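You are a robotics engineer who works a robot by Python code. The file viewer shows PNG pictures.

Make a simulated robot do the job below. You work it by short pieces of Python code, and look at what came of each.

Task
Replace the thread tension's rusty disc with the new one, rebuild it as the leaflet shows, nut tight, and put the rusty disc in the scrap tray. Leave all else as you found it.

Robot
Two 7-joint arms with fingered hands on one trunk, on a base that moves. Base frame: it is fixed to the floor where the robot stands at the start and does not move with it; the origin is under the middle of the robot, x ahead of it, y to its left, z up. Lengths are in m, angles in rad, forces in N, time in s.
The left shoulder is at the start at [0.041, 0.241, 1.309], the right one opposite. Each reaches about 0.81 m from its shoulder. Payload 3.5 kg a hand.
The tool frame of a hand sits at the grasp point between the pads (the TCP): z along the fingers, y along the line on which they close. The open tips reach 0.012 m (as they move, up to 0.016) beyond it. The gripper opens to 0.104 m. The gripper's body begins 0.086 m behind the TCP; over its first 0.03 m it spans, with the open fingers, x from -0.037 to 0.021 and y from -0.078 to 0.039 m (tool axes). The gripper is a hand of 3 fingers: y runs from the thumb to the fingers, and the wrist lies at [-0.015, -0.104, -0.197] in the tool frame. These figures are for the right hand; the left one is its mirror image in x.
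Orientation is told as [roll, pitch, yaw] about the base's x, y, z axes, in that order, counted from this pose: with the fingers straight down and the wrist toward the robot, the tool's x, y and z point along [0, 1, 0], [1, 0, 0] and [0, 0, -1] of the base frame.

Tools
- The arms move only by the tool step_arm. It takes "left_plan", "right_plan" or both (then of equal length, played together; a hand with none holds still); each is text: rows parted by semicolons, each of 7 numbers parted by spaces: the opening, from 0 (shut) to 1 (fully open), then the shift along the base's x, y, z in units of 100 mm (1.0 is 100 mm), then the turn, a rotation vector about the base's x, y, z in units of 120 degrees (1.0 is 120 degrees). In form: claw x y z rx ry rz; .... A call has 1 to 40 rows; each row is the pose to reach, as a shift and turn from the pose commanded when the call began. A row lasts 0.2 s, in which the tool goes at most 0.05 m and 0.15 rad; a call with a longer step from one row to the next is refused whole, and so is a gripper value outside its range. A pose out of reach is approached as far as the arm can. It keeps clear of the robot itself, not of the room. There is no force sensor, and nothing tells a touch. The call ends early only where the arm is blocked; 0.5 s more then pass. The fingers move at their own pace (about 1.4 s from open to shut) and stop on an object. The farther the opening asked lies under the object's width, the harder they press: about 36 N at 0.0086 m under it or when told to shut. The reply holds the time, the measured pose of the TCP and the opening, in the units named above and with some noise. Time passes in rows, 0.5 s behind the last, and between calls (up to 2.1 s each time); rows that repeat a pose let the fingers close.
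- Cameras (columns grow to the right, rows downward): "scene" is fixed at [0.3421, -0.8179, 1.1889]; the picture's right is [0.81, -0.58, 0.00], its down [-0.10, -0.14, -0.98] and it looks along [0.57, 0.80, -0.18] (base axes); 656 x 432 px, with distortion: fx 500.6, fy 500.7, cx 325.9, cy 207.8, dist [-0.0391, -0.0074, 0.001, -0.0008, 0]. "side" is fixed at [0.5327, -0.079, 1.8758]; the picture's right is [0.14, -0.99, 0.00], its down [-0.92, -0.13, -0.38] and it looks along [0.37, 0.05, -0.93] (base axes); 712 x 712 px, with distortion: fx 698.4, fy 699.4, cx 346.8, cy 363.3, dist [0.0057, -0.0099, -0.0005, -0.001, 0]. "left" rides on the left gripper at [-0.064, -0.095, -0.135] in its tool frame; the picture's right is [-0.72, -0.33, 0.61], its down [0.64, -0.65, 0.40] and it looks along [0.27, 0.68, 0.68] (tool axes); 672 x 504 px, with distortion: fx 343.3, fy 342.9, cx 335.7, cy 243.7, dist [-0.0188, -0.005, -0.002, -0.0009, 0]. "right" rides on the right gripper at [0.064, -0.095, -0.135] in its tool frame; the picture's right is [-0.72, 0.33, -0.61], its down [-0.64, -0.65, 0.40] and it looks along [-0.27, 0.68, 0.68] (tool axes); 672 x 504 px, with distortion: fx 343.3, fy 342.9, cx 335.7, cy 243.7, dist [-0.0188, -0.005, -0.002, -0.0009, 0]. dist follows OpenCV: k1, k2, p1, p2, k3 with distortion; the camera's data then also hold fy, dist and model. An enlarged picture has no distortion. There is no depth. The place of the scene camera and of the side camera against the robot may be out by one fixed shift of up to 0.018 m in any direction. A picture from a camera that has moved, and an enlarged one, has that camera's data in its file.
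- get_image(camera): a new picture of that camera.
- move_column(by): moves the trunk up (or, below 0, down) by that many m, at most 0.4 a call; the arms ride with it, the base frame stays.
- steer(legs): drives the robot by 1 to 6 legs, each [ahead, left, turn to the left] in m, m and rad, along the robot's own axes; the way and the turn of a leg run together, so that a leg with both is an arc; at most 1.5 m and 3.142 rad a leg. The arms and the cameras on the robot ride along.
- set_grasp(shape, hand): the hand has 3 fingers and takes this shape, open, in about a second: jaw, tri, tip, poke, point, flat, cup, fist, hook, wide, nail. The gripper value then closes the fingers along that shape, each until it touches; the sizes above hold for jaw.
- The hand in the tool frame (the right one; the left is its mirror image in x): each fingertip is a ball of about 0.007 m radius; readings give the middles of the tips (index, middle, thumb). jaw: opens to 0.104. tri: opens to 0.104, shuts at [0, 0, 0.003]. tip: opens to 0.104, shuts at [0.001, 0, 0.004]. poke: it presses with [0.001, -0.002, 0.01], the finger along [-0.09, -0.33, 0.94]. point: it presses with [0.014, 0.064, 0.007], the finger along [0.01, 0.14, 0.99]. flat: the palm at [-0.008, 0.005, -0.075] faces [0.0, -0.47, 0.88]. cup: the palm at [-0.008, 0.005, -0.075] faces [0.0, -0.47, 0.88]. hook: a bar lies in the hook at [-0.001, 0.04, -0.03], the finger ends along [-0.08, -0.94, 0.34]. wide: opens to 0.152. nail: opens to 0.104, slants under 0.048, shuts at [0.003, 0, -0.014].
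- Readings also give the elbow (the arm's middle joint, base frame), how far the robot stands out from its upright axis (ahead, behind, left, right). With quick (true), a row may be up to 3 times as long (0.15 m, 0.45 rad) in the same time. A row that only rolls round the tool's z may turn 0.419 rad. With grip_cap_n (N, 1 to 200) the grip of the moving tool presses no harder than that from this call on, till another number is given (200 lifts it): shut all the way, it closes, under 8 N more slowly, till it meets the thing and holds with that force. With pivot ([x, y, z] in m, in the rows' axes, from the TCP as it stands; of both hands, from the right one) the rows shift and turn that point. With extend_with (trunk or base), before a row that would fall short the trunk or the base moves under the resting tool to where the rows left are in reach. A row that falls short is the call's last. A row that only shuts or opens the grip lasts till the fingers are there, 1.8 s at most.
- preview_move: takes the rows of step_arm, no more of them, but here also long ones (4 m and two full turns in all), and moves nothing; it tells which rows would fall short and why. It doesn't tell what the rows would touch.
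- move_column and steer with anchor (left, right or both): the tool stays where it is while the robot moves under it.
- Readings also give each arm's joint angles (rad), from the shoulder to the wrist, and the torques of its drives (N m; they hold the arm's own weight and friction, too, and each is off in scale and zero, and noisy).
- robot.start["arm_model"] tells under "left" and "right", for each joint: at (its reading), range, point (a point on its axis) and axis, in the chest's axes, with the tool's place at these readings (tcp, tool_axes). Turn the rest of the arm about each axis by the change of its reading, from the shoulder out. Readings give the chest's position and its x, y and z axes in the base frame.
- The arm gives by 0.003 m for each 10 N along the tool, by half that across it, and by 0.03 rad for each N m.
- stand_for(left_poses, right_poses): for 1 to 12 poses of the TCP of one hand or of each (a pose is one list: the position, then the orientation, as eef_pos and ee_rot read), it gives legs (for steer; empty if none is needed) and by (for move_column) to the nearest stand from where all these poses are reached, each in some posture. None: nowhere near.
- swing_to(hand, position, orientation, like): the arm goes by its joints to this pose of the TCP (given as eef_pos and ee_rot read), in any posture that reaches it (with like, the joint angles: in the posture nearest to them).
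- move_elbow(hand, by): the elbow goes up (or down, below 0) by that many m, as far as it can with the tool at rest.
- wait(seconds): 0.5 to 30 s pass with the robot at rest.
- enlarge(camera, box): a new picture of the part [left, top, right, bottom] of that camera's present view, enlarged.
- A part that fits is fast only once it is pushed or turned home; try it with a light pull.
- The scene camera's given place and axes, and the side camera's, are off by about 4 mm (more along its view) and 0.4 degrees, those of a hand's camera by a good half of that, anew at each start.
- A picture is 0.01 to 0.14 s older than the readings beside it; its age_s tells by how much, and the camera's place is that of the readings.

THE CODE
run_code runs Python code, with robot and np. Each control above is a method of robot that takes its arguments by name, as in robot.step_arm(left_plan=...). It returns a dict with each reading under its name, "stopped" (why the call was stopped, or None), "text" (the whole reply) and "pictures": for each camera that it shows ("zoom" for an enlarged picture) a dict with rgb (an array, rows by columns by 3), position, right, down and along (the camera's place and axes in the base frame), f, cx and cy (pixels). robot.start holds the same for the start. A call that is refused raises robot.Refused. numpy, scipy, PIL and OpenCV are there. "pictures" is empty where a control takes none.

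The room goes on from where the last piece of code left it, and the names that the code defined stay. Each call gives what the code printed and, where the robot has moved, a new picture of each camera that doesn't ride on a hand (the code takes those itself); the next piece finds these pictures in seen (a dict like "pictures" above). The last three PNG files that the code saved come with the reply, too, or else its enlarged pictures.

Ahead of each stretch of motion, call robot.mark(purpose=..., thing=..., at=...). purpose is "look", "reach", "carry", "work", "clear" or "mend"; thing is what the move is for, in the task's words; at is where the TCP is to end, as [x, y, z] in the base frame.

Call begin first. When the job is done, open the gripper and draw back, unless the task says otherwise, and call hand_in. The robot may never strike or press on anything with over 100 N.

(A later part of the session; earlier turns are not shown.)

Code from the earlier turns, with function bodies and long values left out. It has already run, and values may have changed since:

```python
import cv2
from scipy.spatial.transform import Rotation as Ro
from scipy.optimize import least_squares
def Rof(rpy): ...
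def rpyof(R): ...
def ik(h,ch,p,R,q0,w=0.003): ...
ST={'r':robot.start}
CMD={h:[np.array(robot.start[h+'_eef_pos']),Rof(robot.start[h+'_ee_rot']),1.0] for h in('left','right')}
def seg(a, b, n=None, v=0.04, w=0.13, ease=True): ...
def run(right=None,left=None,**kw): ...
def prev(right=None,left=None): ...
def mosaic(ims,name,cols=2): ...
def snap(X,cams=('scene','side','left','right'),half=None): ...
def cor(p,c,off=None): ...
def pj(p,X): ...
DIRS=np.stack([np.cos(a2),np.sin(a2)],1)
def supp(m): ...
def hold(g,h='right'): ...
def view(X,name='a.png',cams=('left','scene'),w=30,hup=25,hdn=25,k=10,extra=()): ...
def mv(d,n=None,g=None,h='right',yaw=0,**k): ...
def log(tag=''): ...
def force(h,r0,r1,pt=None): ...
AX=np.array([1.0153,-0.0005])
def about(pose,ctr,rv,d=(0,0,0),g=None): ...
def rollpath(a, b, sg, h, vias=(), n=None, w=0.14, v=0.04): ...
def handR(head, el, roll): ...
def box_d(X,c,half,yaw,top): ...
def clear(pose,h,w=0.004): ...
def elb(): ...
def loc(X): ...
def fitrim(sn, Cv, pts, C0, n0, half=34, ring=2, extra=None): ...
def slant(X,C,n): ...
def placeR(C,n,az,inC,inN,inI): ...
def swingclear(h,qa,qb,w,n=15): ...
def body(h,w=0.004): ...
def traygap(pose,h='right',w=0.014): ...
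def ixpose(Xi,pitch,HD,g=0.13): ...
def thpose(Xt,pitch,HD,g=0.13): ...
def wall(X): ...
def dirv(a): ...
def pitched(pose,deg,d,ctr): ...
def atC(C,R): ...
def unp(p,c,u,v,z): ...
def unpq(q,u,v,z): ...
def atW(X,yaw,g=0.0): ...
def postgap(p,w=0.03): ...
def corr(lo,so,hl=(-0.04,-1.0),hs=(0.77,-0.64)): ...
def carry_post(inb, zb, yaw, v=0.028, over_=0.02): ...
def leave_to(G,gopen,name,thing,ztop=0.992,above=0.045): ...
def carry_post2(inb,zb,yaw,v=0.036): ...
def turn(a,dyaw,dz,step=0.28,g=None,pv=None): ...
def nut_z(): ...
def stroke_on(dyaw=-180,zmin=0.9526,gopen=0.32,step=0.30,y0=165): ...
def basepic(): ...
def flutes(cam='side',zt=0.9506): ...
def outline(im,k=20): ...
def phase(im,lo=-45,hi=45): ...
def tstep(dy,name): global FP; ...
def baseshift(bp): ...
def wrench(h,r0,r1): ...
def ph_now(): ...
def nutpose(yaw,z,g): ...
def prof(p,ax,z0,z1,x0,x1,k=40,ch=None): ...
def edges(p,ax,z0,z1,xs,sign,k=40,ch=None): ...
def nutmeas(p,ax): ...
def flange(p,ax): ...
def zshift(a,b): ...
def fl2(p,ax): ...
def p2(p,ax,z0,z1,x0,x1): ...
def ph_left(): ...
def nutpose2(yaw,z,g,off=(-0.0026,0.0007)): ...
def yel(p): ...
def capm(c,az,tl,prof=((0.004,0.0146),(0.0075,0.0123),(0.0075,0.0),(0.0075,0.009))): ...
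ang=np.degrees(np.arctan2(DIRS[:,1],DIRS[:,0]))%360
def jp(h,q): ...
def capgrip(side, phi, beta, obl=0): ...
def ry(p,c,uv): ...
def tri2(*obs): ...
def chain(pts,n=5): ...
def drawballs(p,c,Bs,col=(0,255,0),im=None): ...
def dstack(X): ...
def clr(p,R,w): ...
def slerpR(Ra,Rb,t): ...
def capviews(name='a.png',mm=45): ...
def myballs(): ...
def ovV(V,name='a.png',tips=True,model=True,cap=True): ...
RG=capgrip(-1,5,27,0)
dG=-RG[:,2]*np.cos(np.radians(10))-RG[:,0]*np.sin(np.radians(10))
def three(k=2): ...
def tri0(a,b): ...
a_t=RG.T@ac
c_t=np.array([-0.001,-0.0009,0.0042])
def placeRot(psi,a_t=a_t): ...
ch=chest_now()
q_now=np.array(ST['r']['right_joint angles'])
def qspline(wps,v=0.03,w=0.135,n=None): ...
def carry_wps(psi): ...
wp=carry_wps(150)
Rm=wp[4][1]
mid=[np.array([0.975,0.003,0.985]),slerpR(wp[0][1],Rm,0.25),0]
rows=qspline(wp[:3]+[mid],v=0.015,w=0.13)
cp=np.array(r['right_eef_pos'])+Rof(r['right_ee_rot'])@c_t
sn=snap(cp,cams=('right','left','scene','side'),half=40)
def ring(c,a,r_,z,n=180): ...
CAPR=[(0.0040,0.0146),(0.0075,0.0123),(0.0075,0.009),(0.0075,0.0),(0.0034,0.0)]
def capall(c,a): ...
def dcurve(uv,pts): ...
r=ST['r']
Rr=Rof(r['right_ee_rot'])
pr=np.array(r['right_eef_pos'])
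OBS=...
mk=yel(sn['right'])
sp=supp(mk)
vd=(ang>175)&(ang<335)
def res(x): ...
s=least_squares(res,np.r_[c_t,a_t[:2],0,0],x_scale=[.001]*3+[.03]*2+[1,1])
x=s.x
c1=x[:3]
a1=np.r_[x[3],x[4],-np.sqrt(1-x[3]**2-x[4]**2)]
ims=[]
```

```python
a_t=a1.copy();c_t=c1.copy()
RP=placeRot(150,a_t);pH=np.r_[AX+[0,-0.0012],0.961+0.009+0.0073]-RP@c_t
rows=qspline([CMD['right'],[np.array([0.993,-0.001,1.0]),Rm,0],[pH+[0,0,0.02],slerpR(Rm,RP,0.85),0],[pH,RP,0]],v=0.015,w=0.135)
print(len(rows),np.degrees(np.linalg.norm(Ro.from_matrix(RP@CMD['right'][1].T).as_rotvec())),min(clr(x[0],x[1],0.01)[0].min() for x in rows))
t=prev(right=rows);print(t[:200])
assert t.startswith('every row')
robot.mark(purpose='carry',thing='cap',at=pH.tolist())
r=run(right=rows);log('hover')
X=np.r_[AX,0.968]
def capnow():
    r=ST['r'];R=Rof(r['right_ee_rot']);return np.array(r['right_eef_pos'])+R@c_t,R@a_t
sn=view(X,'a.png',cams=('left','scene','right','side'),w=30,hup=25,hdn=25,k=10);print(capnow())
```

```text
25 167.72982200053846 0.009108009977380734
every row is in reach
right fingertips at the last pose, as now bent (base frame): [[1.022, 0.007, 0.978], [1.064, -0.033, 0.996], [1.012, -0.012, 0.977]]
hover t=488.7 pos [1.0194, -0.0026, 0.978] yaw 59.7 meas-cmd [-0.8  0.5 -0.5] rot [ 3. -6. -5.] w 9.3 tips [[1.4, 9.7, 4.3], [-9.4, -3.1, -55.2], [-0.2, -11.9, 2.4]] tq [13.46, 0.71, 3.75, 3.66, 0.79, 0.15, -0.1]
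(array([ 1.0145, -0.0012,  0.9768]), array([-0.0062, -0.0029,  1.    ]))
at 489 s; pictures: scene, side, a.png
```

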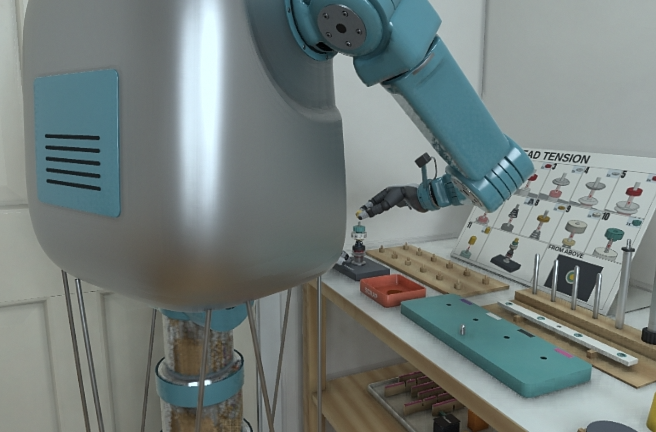

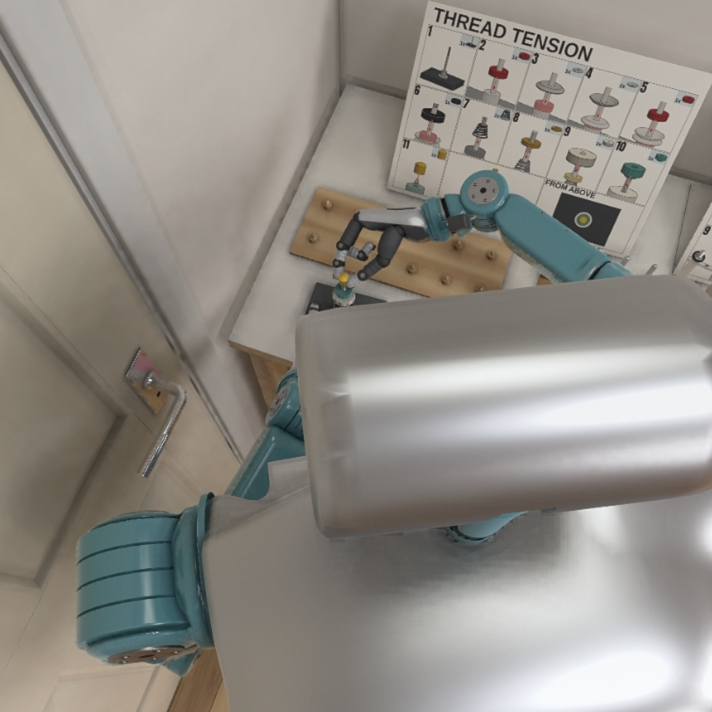

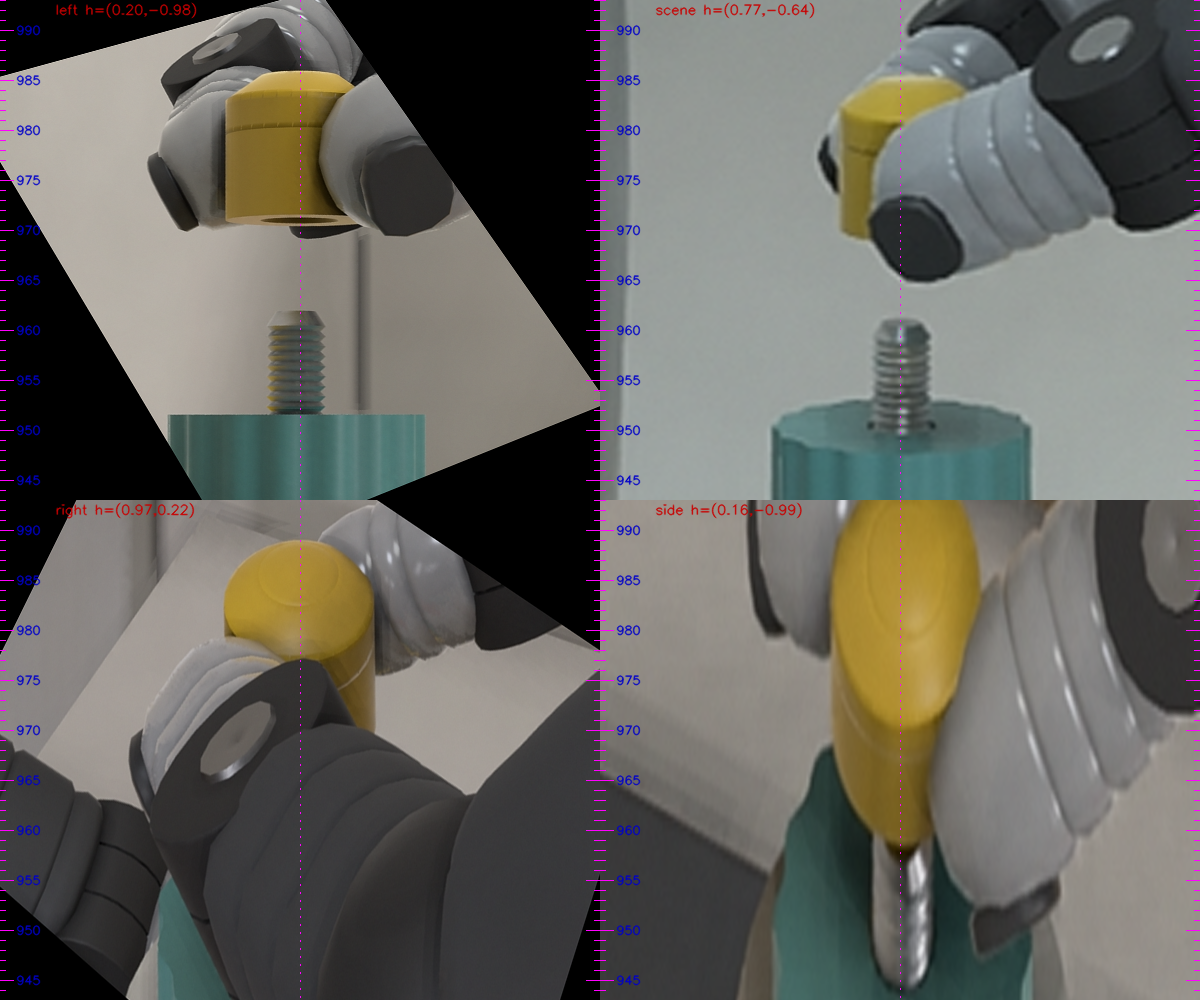

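```python
robot.mark(purpose='carry',thing='cap',at=(CMD['right'][0]+[-0.0015,0,-0.0155]).tolist())
r=run(right=mv([-0.0015,0,-0.0075],n=3));log('near');rH=r
X=np.r_[AX,0.962]
sn=view(X,'a.png',cams=('left','scene'),w=30,hup=25,hdn=25,k=10);print(capnow())
```

```text
near t=489.8 pos [1.0196, -0.0031, 0.9718] yaw 59.9 meas-cmd [0.9 0.  0.8] rot [ 2.  4. -2.] w 9.3 tips [[1.4, 9.7, 4.3], [-9.4, -3.1, -55.2], [-0.2, -11.9, 2.4]] tq [13.12, 1.3, 3.43, 4.23, 0.8, 0.21, -0.01]
(array([ 1.0147, -0.0017,  0.9707]), array([ 0.0037, -0.0017,  1.    ]))
at 490 s; pictures: scene, side, a.png
```

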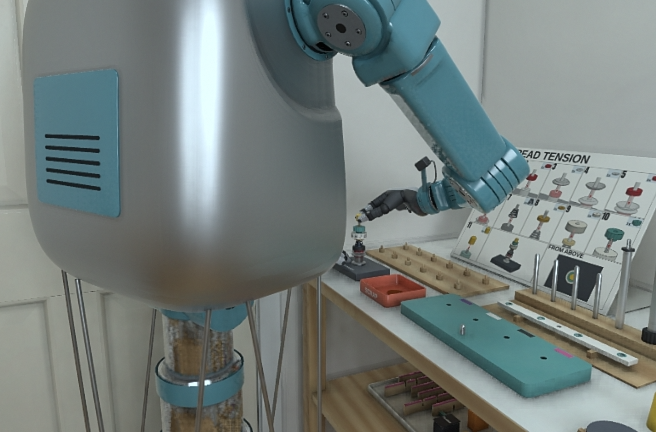

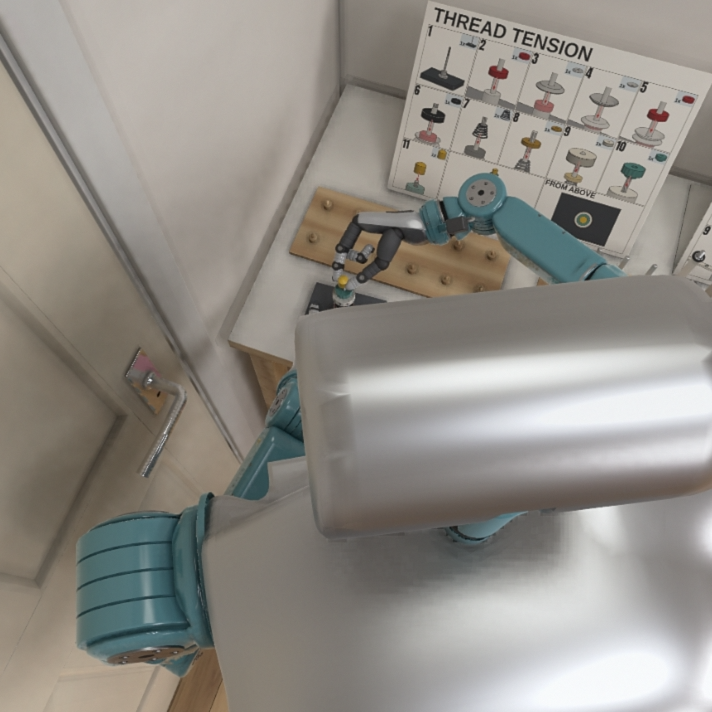

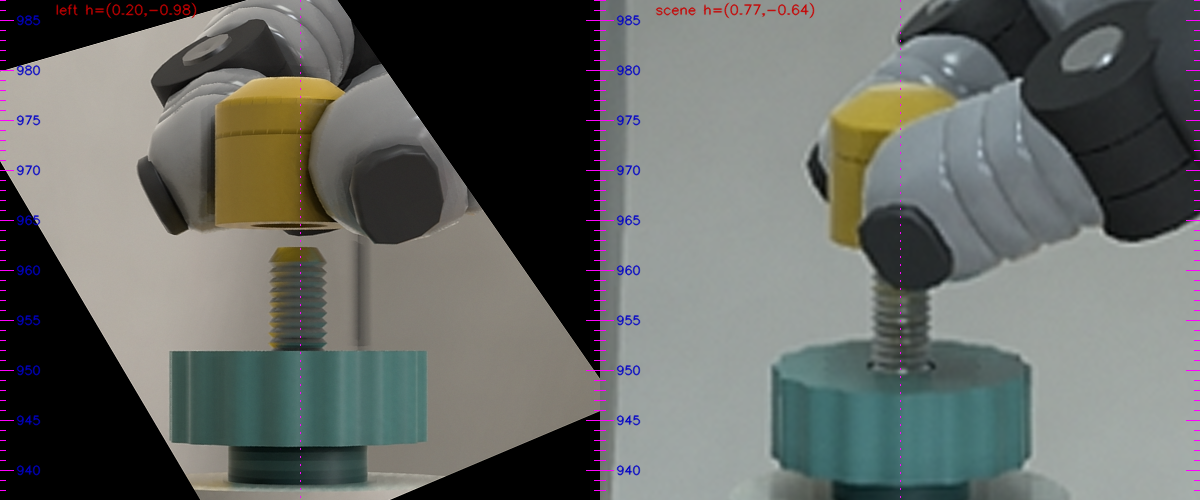

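```python
p0,R0,_=CMD['right']
rows=[[p0+[-0.0011,-0.0009,-0.0006],R0,0]]
rows+=seg(rows[0],[p0+[-0.0011,-0.0009,-0.0095],R0,0],n=4)
r=run(right=rows);log('on');print(force('right',rH,r))
X=np.r_[AX,0.957]
sn=view(X,'a.png',cams=('left','scene'),w=30,hup=25,hdn=25,k=10);print(capnow())
```

```text
on t=491.4 pos [1.0165, -0.0052, 0.9614] yaw 59.9 meas-cmd [-1.1 -1.2 -0.1] rot [ 2.  4. -2.] w 9.3 tips [[1.4, 9.7, 4.3], [-9.4, -3.1, -55.2], [0.9, -11.7, 2.4]] tq [11.56, 1.55, 2.61, 3.28, 0.27, -0.05, -0.14]
[0.8818 0.8704 2.5676]
(array([ 1.0116, -0.0038,  0.9603]), array([ 0.0037, -0.0017,  1.    ]))
at 492 s; pictures: scene, side, a.png
```

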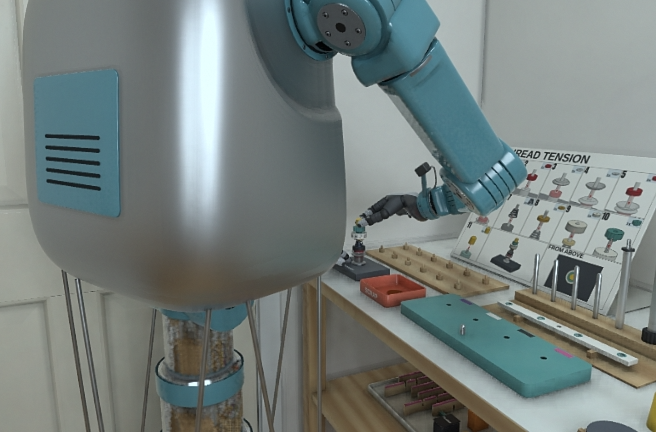

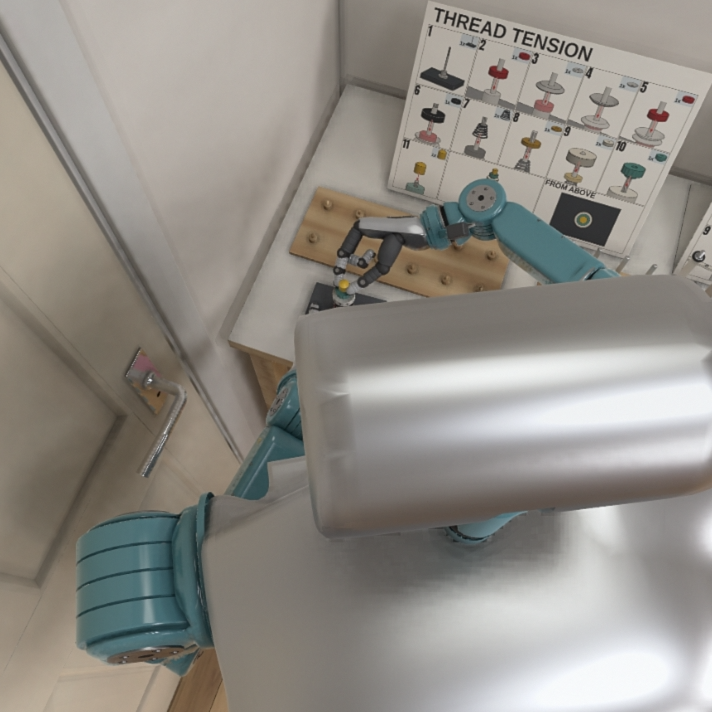

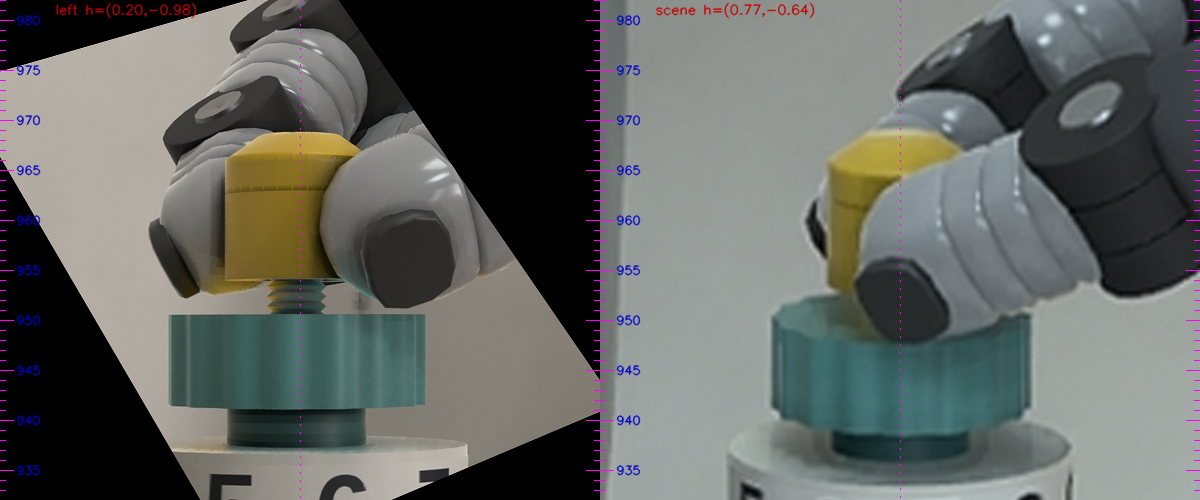

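```python
robot.mark(purpose='clear',thing='cap',at=CMD['right'][0].tolist())
r=run(right=hold(0.33));log('open')
sn=view(X,'a.png',cams=('left','scene'),w=35,hup=25,hdn=25,k=9)
```

```text
open t=493.2 pos [1.0163, -0.0049, 0.9613] yaw 59.9 meas-cmd [-1.3 -0.9 -0.2] rot [-0.  2. -1.] w 33.2 tips [[-0.5, 23.3, 3.7], [-8.9, -4.1, -47.5], [0.7, -25.1, 3.8]] tq [12.97, 0.79, 3.41, 4.0, 0.8, 0.15, -0.04]
at 493 s; pictures: scene, side, a.png
```

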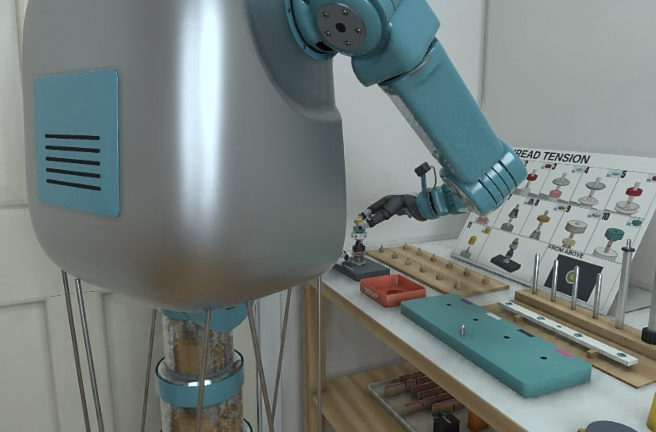

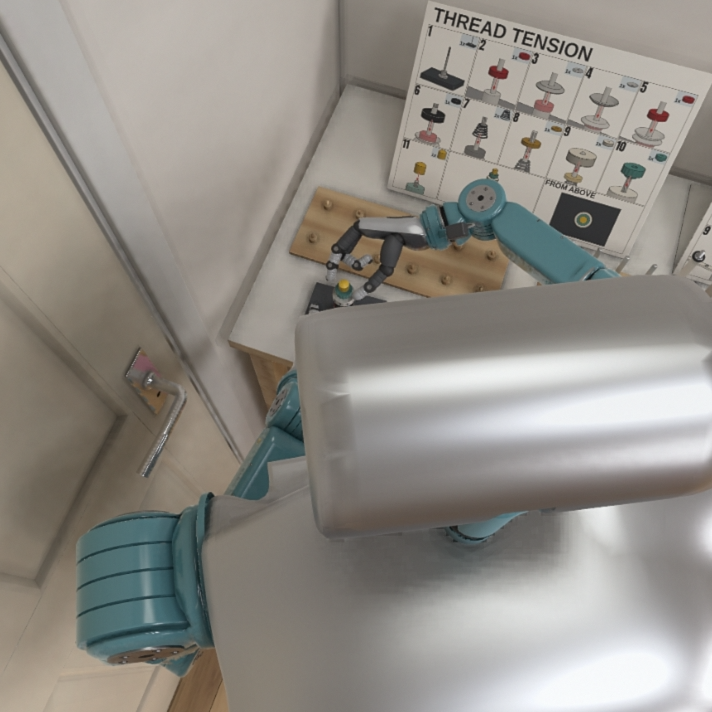

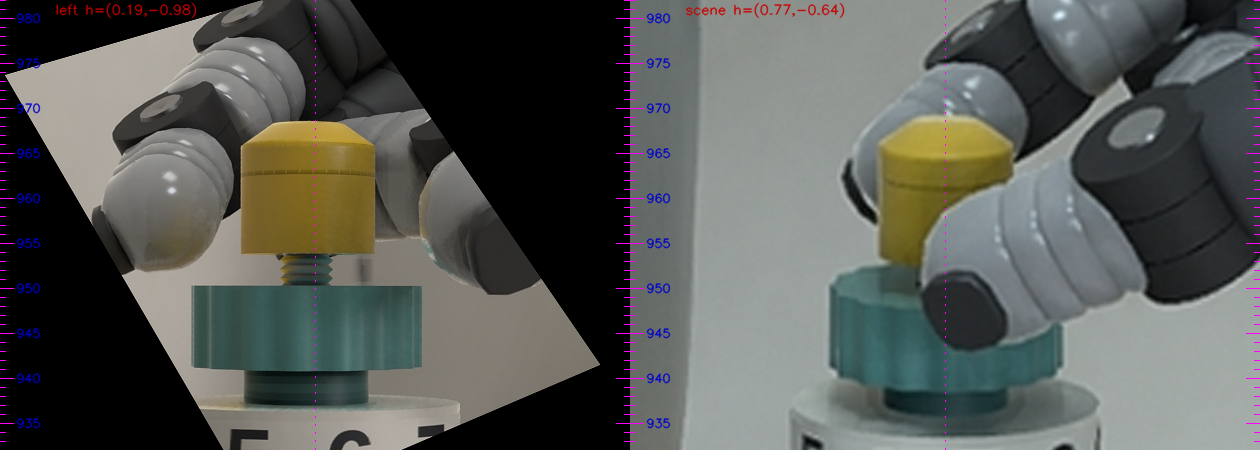

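```python
p0,R0,g0=CMD['right'];RV=Rof(np.radians([0,0,90]))
pV=np.array([1.0150,-0.002,0.985])-RV@np.array([0.0007,0,0])
rows=qspline([[p0,R0,g0],[p0+[0,0,0.024],slerpR(R0,RV,0.2),g0],[pV+[0,0,0.007],slerpR(R0,RV,0.55),g0],[pV+[0,0,0.005],slerpR(R0,RV,0.85),0.0],[pV,RV,0.0]],v=0.012,w=0.135)
for x in rows: print(x[0].round(4),round(x[2],2))
t=prev(right=rows);print(t[:100]);assert t.startswith('every row')
robot.mark(purpose='reach',thing='cap',at=pV.tolist())
r=run(right=rows,grip_cap_n=30);log('above');rP=r
X=np.r_[AX,0.965]
sn=view(X,'a.png',cams=('left','scene'),w=30,hup=25,hdn=25,k=10)
```

```text
[ 1.0176 -0.004   0.966 ] 0.33
[ 1.0176 -0.004   0.9755] 0.33
[ 1.0173 -0.0037  0.9838] 0.33
[ 1.0169 -0.0032  0.9878] 0.33
[ 1.0163 -0.0027  0.9898] 0.32
[ 1.0159 -0.0022  0.991 ] 0.29
[ 1.0157 -0.002   0.9912] 0.21
[ 1.0157 -0.002   0.9905] 0.1
[ 1.0157 -0.002   0.989 ] 0.02
[ 1.0157 -0.002   0.9864] 0.0
[ 1.0157 -0.002   0.985 ] 0.0
every row is in reach
right fingertips at the last pose, as now bent (base frame): [[1.016, 0.022, 0
above t=495.9 pos [1.0167, -0.0026, 0.9868] yaw 89.8 meas-cmd [ 1.  -0.6  1.8] rot [-1.  1. -4.] w 0.0 tips [[1.3, 5.8, 3.6], [-8.9, -4.1, -47.5], [0.2, -6.3, 2.8]] tq [12.69, -0.29, 5.67, 2.38, 0.29, 0.81, -0.03]
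at 496 s; pictures: scene, side, a.png
```

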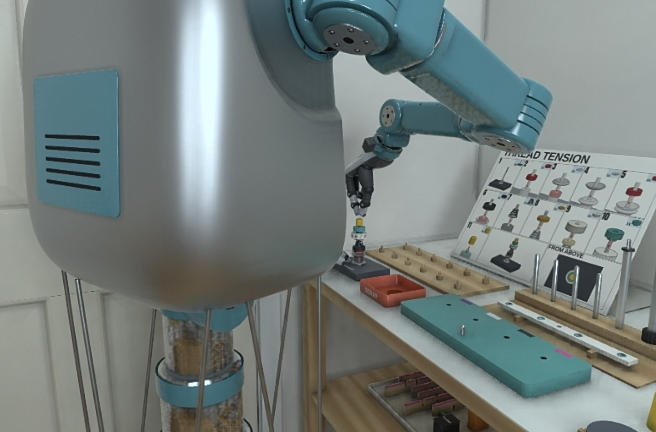

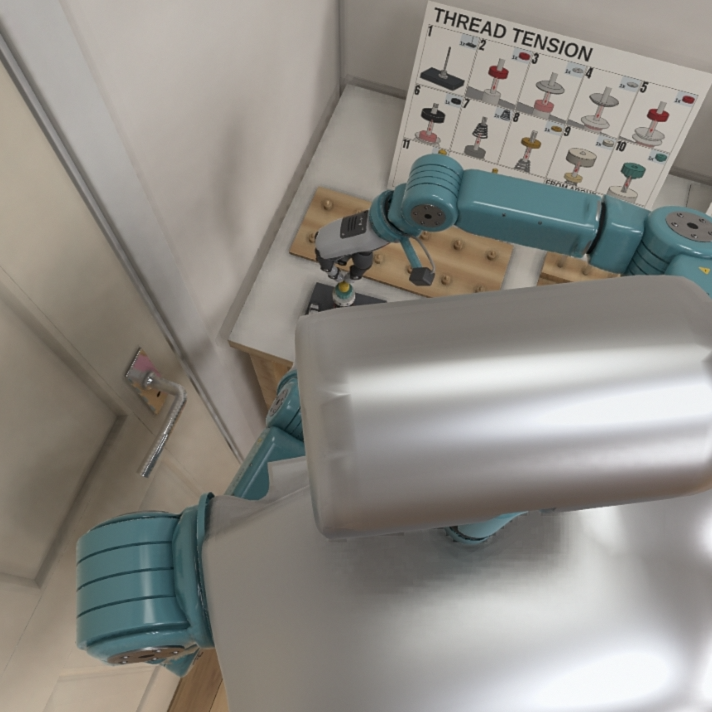

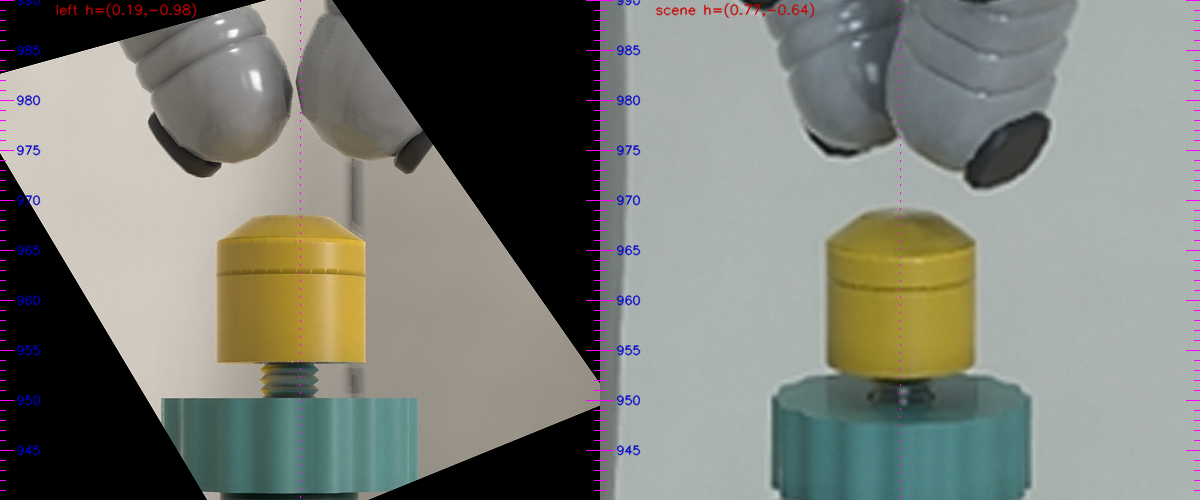

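```python
p0,R0,_=CMD['right'];c0=p0+[-0.0007,0.0004,0]
robot.mark(purpose='work',thing='cap',at=(c0+[0,0,-0.011]).tolist())
rows=[[c0+[0,0,-d],R0,0] for d in(0.003,0.006,0.008,0.0098,0.011)]
r=run(right=rows);log('press');print(force('right',rP,r))
X=np.r_[AX,0.96]
sn=view(X,'a.png',cams=('left','scene'),w=30,hup=25,hdn=25,k=10)
```

```text
press t=497.3 pos [1.0145, 0.0004, 0.9746] yaw 89.8 meas-cmd [-0.5  2.   0.6] rot [ 0.  2. -4.] w 0.0 tips [[4.9, -13.6, -4.4], [-9.4, -0.9, -56.1], [-6.3, 8.7, -3.8]] tq [12.88, -0.27, 5.17, 2.35, 0.15, 0.78, -0.05]
[-0.3791 -0.3105  0.9099]
at 497 s; pictures: scene, side, a.png
```

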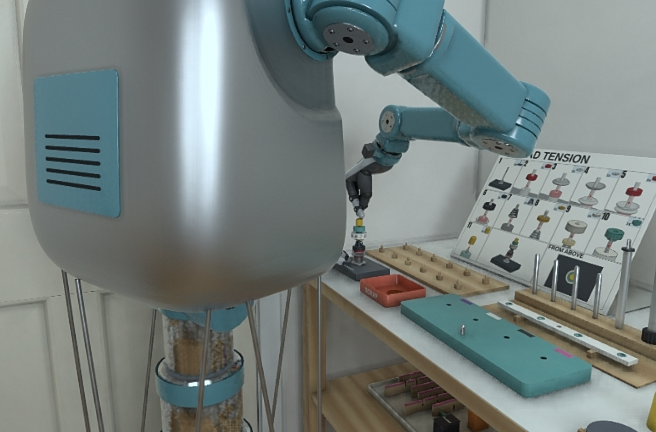

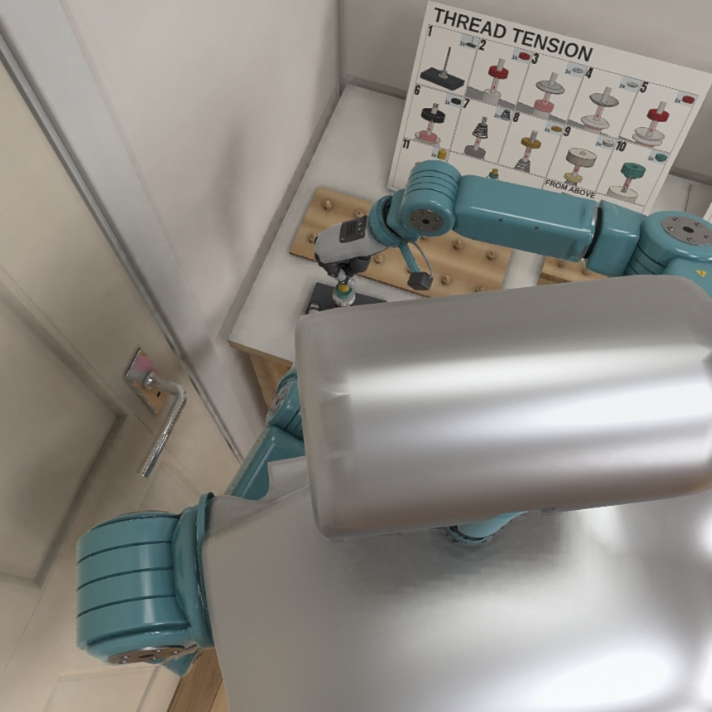

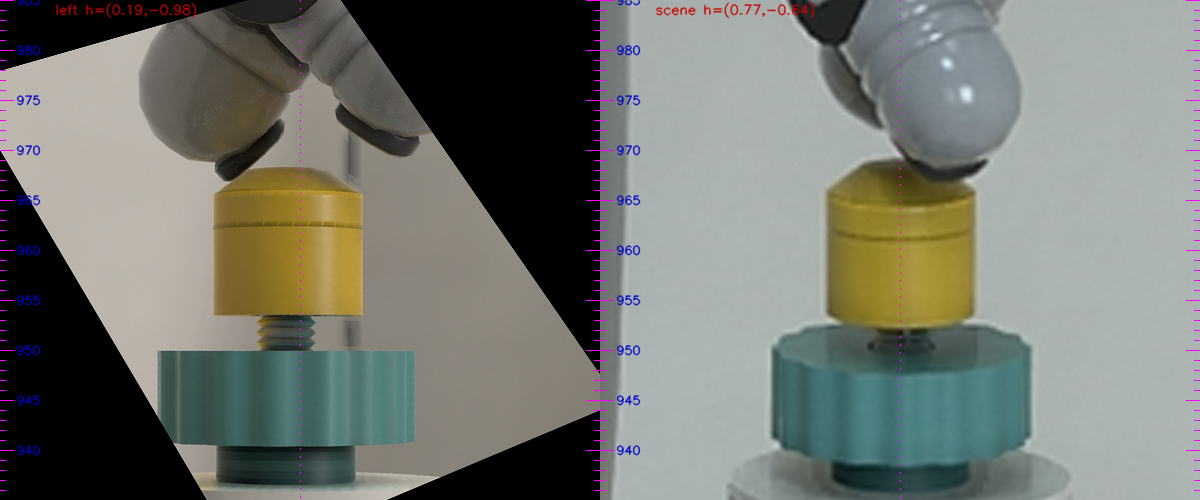

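```python
p0,R0,_=CMD['right']
pK=np.r_[c0[:2]+(RV@np.array([0.0007,0,0]))[:2],0.991]-RV@np.array([0.001,-0.002,0])
robot.mark(purpose='mend',thing='cap',at=pK.tolist())
r=run(right=seg(CMD['right'],[pK,RV,0.0],n=3));log('up')
r=robot.set_grasp(shape='poke',hand='right');ST['r']=r;CMD['right'][2]=1.0;log('poke');print(r['text'][:900]);rP=r
X=np.r_[AX,0.972]
sn=view(X,'a.png',cams=('left','scene'),w=30,hup=25,hdn=25,k=10)
```

```text
up t=498.3 pos [1.0147, -0.0002, 0.9919] yaw 89.8 meas-cmd [-0.6 -0.6  0.9] rot [ 0.  2. -4.] w 0.0 tips [[4.9, -13.6, -4.4], [-9.4, -0.9, -56.1], [-6.3, 8.7, -3.8]] tq [13.53, -0.15, 5.44, 2.06, 0.24, 0.72, -0.03]
poke t=499.9 pos [1.0147, -0.0001, 0.9917] yaw 89.8 meas-cmd [-0.6 -0.5  0.7] rot [ 0.  2. -4.] w 0.0 tips [[1.1, 6.7, 5.0], [-9.3, -3.1, -42.0], [10.9, 1.1, -36.4]] tq [13.49, 0.52, 5.5, 2.4, 0.16, 0.62, 0.0]
clock: 499.9
left_eef_pos: [0.9112, 0.043, 0.8419]
left_ee_rot: [0.219, -0.093, -0.033]
left_width: 0.0962
left_shape: flat
left_fingertips: [[-0.0118, 0.0959, -0.025], [0.0116, 0.1063, -0.02], [-0.0404, 0.0568, -0.0472]]
left_joint angles: [-0.042, 0.209, -0.672, 1.95, -0.356, -1.114, 0.363]
left_joint torques: [-2.06, 1.46, -0.99, -2.33, 1.28, -2.32, -0.37]
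left_elbow: [0.5276, 0.1245, 1.0091]
right_eef_pos: [1.0147, -0.0001, 0.9917]
right_ee_rot: [0.002, 0.0, 1.567]
right_width: 0.0
right_shape: poke
right_fingertips: [[0.0011, 0.0067, 0.005], [-0.0093, -0.0031, -0.042], [0.0109, 0.0011, -0.0364]]
right_joint angles: [1.178, 0.407, -1.354, 1.625, 1.223, -0.972, -0.101]
right_joint torques: [13.49, 0.52, 5.5, 2.4, 0.16, 0.62, 0.0]
right_elbow: [0.9773, -0.3789, 1.1851]
trunk travel left (down, up): [-0.403, 0.351]
robot x, y, heading: [0.5883, -0.1632, 0.321]
stands out: [0.494, 0.24,
at 500 s; pictures: scene, side, a.png
```

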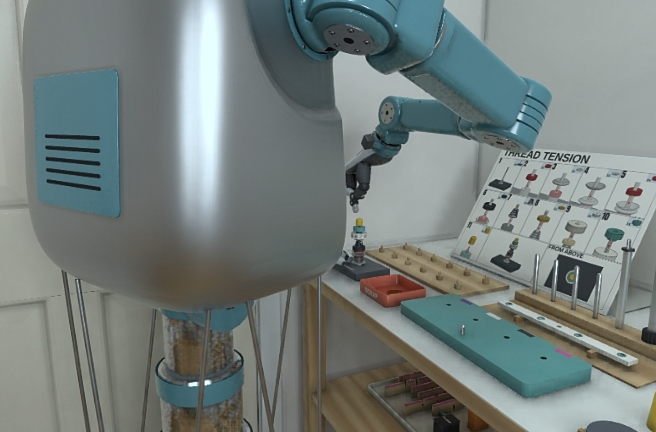

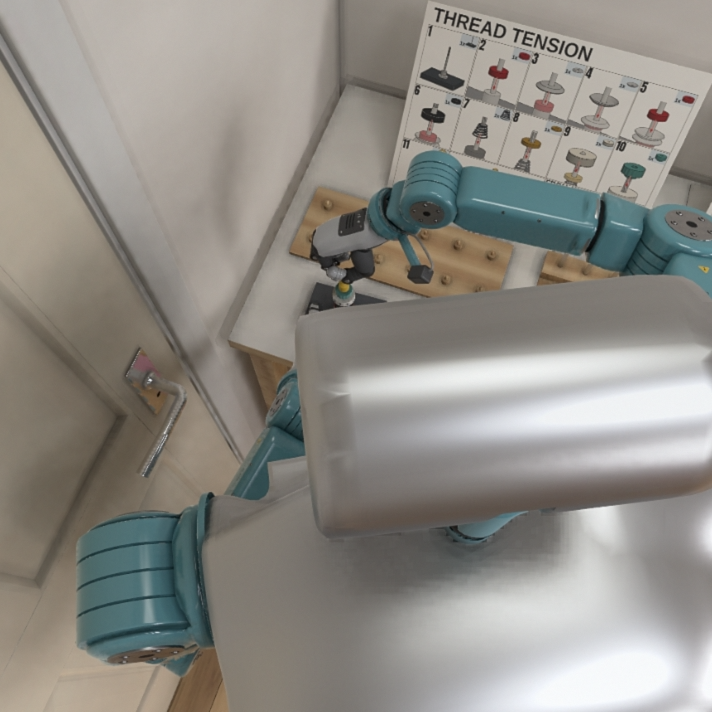

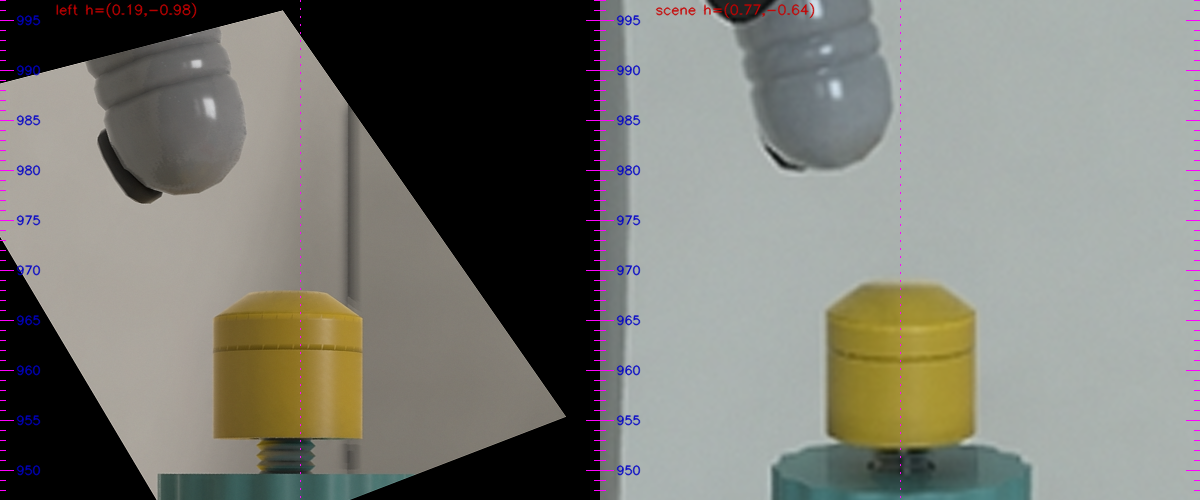

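```python
p0,R0,_=CMD['right'];c0=p0+[0.0007,-0.0116,0]
robot.mark(purpose='work',thing='cap',at=(c0+[0,0,-0.014]).tolist())
rows=[[p0+[0.0004,-0.007,-0.001],R0,1.0],[c0+[0,0,-0.004],R0,1.0]]+[[c0+[0,0,-d],R0,1.0] for d in(0.007,0.0095,0.0118,0.014)]
r=run(right=rows);log('press');print(force('right',rP,r))
X=np.r_[AX,0.96]
sn=view(X,'a.png',cams=('left','scene'),w=30,hup=25,hdn=25,k=10)
```

```text
press t=501.7 pos [1.0157, -0.0123, 0.9781] yaw 89.8 meas-cmd [-0.3 -1.1  1.1] rot [ 0.  2. -4.] w 0.0 tips [[2.2, 0.1, 3.5], [-9.0, -4.2, -46.7], [5.6, -2.6, -41.7]] tq [12.49, 0.55, 4.8, 2.38, 0.11, 0.55, 0.01]
[ 0.142  -0.7313  2.1575]
at 502 s; pictures: scene, side, a.png
```

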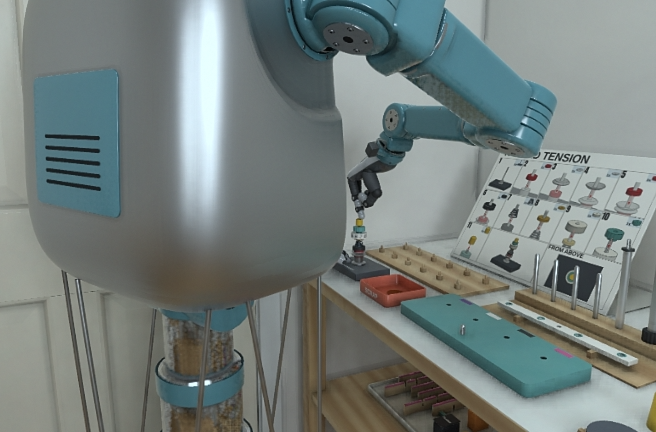

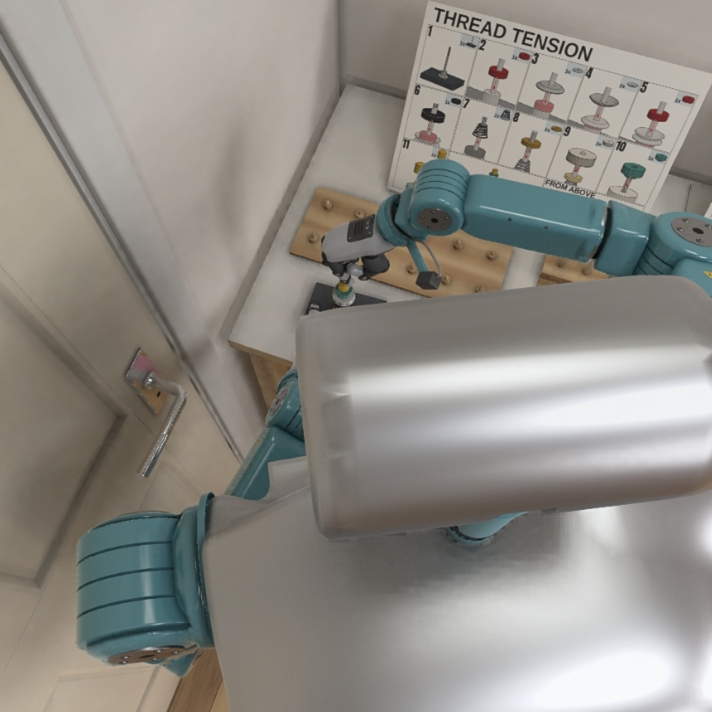

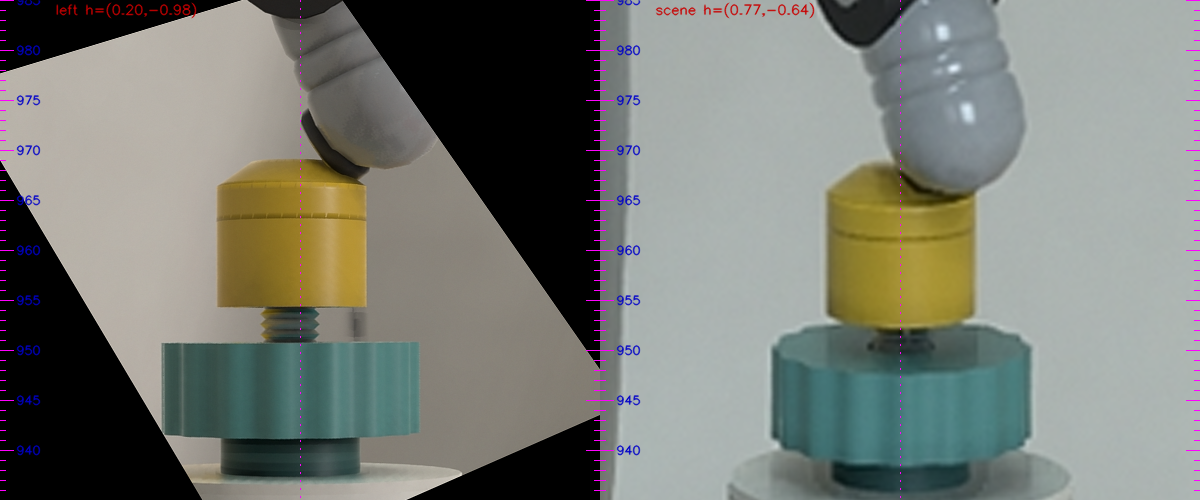

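```python
p0,R0,_=CMD['right']
robot.mark(purpose='mend',thing='cap',at=(p0+[0,0.007,0.004]).tolist())
rows=[[p0+[0,0.0005,0.003],R0,1.0],[p0+[0,0.004,0.0045],R0,1.0],[p0+[0,0.007,0.0045],R0,1.0]]
r=run(right=rows);log('centre');rP=r
sn=view(X,'a.png',cams=('left','scene'),w=30,hup=25,hdn=25,k=10)
```

```text
centre t=502.7 pos [1.0155, -0.005, 0.9816] yaw 89.8 meas-cmd [-0.5 -0.8  0.1] rot [ 0.  2. -4.] w 0.0 tips [[2.2, 0.1, 3.5], [-9.0, -4.2, -46.7], [5.6, -2.6, -41.7]] tq [13.03, 0.51, 5.3, 2.58, 0.19, 0.74, 0.02]
at 503 s; pictures: scene, side, a.png
```

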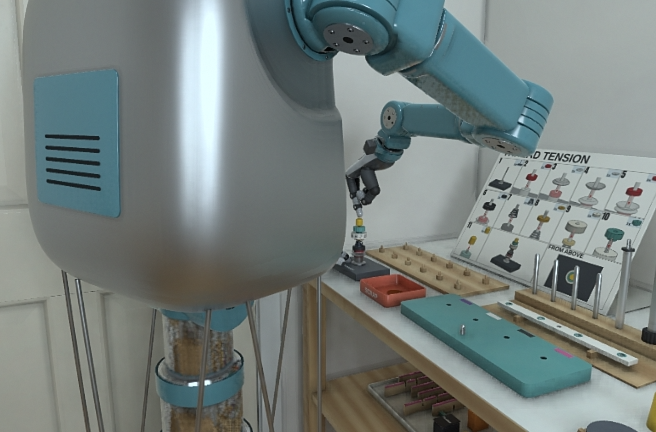

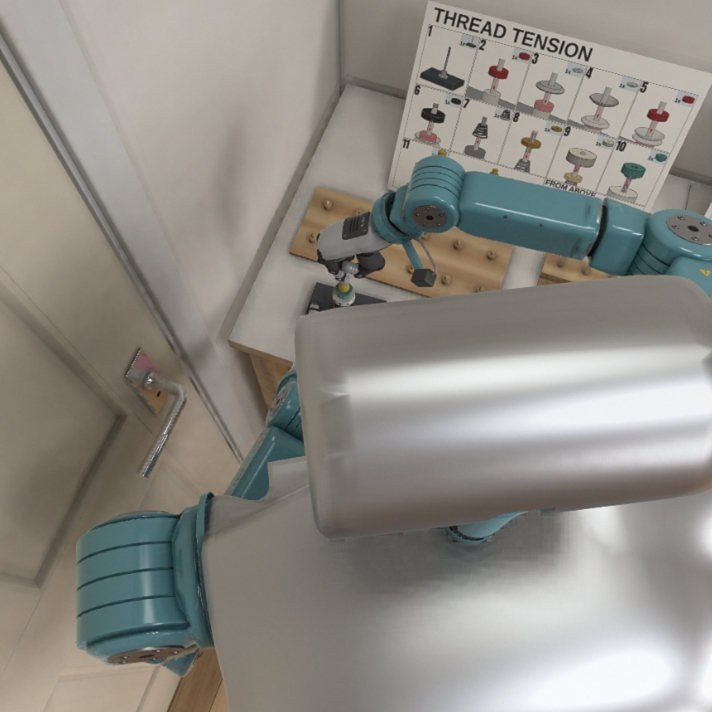

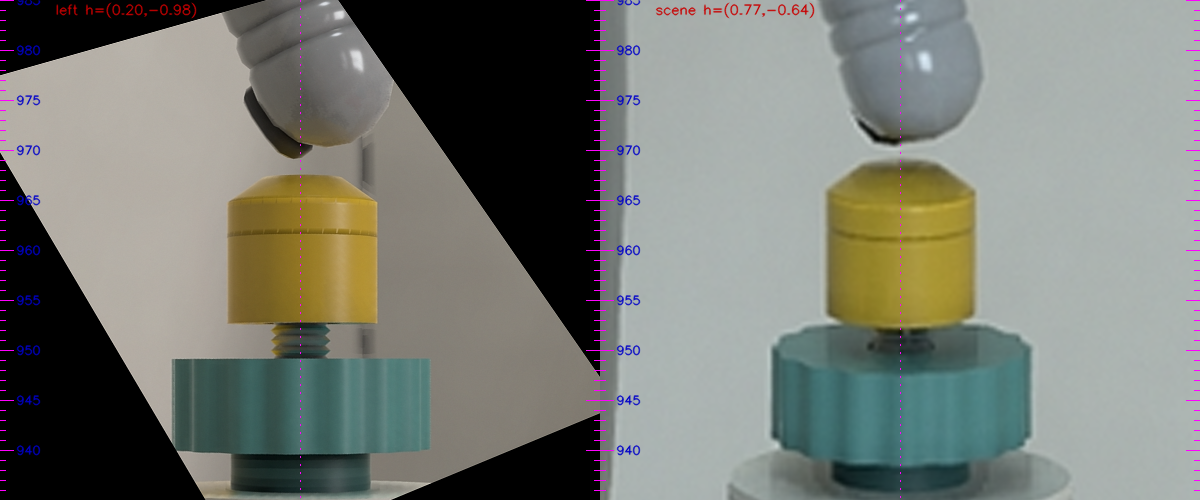

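```python
p0,R0,_=CMD['right'];c0=p0+[0,0.0013,0]
robot.mark(purpose='work',thing='cap',at=(c0+[0,0,-0.008]).tolist())
rows=[[c0+[0,0,-d],R0,1.0] for d in(0.0015,0.004,0.0062,0.008)]
r=run(right=rows);log('press');print(force('right',rP,r))
sn=view(X,'a.png',cams=('left','scene'),w=30,hup=25,hdn=25,k=10)
```

```text
press t=504.0 pos [1.0162, -0.0031, 0.98] yaw 89.7 meas-cmd [ 0.2 -0.2  6.5] rot [ 8. -0. -5.] w 0.0 tips [[2.1, -0.8, 3.5], [-9.0, -4.2, -46.7], [5.6, -2.6, -41.7]] tq [8.86, 1.75, 1.46, 1.2, 0.1, -0.65, -0.11]
[0.9675 2.03   8.966 ]
at 504 s; pictures: scene, side, a.png
```

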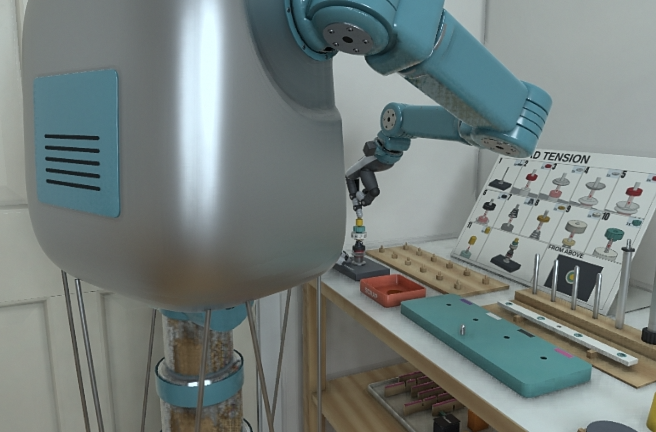

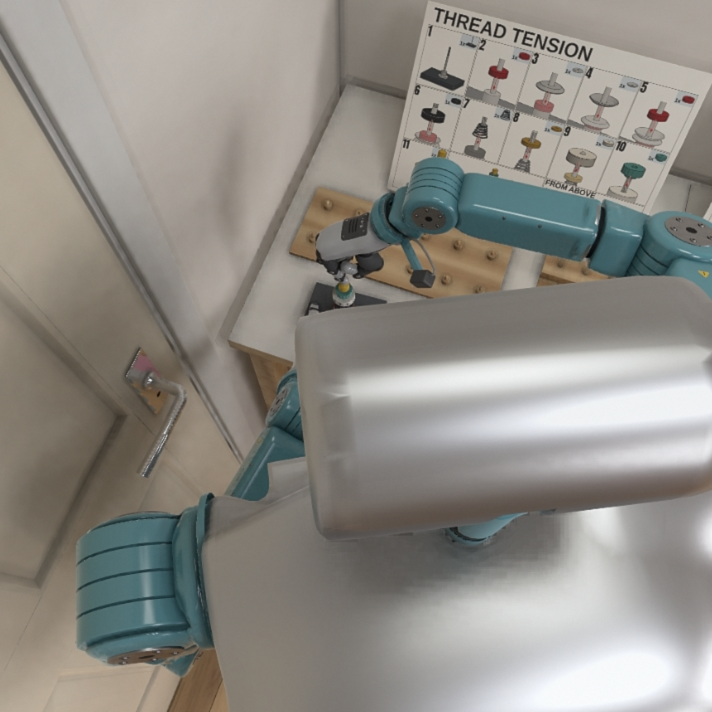

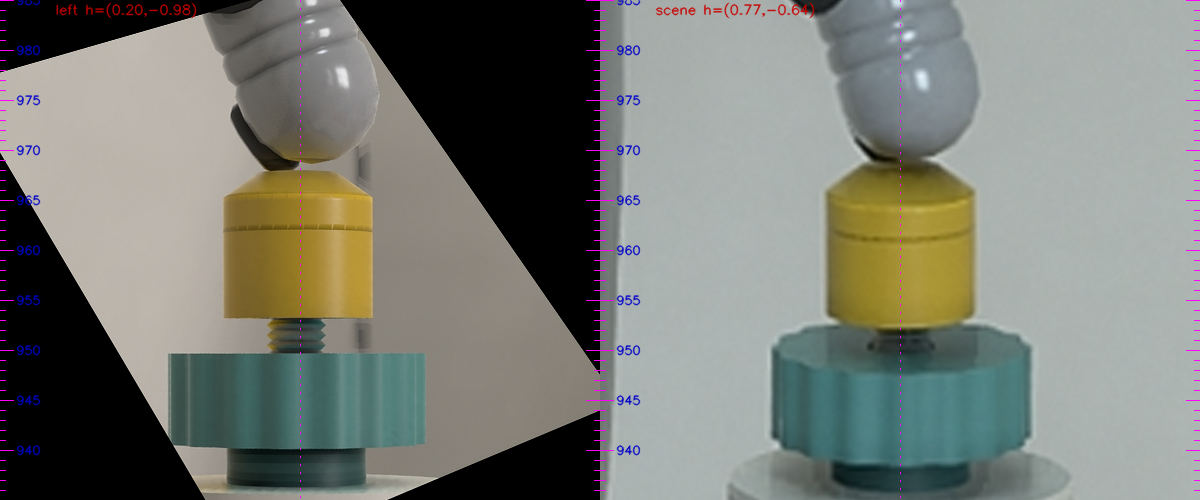

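```python
robot.mark(purpose='work',thing='cap',at=(CMD['right'][0]+[0,0,-0.006]).tolist())
r=run(right=mv([0,0,-0.006],n=3));log('press');print(force('right',rP,r))
sn=view(X,'a.png',cams=('left','scene'),w=30,hup=25,hdn=25,k=10)
```

```text
press t=505.2 pos [1.0173, 0.0017, 0.9791] yaw 89.8 meas-cmd [ 1.3  4.6 11.6] rot [15. -1. -4.] w 0.0 tips [[2.4, -4.4, 0.9], [-9.0, -4.2, -46.7], [5.6, -2.6, -41.7]] tq [5.28, 2.67, -2.16, -0.41, -0.15, -1.66, -0.19]
[ 0.9322  1.9989 18.273 ]
at 505 s; pictures: scene, side, a.png
```

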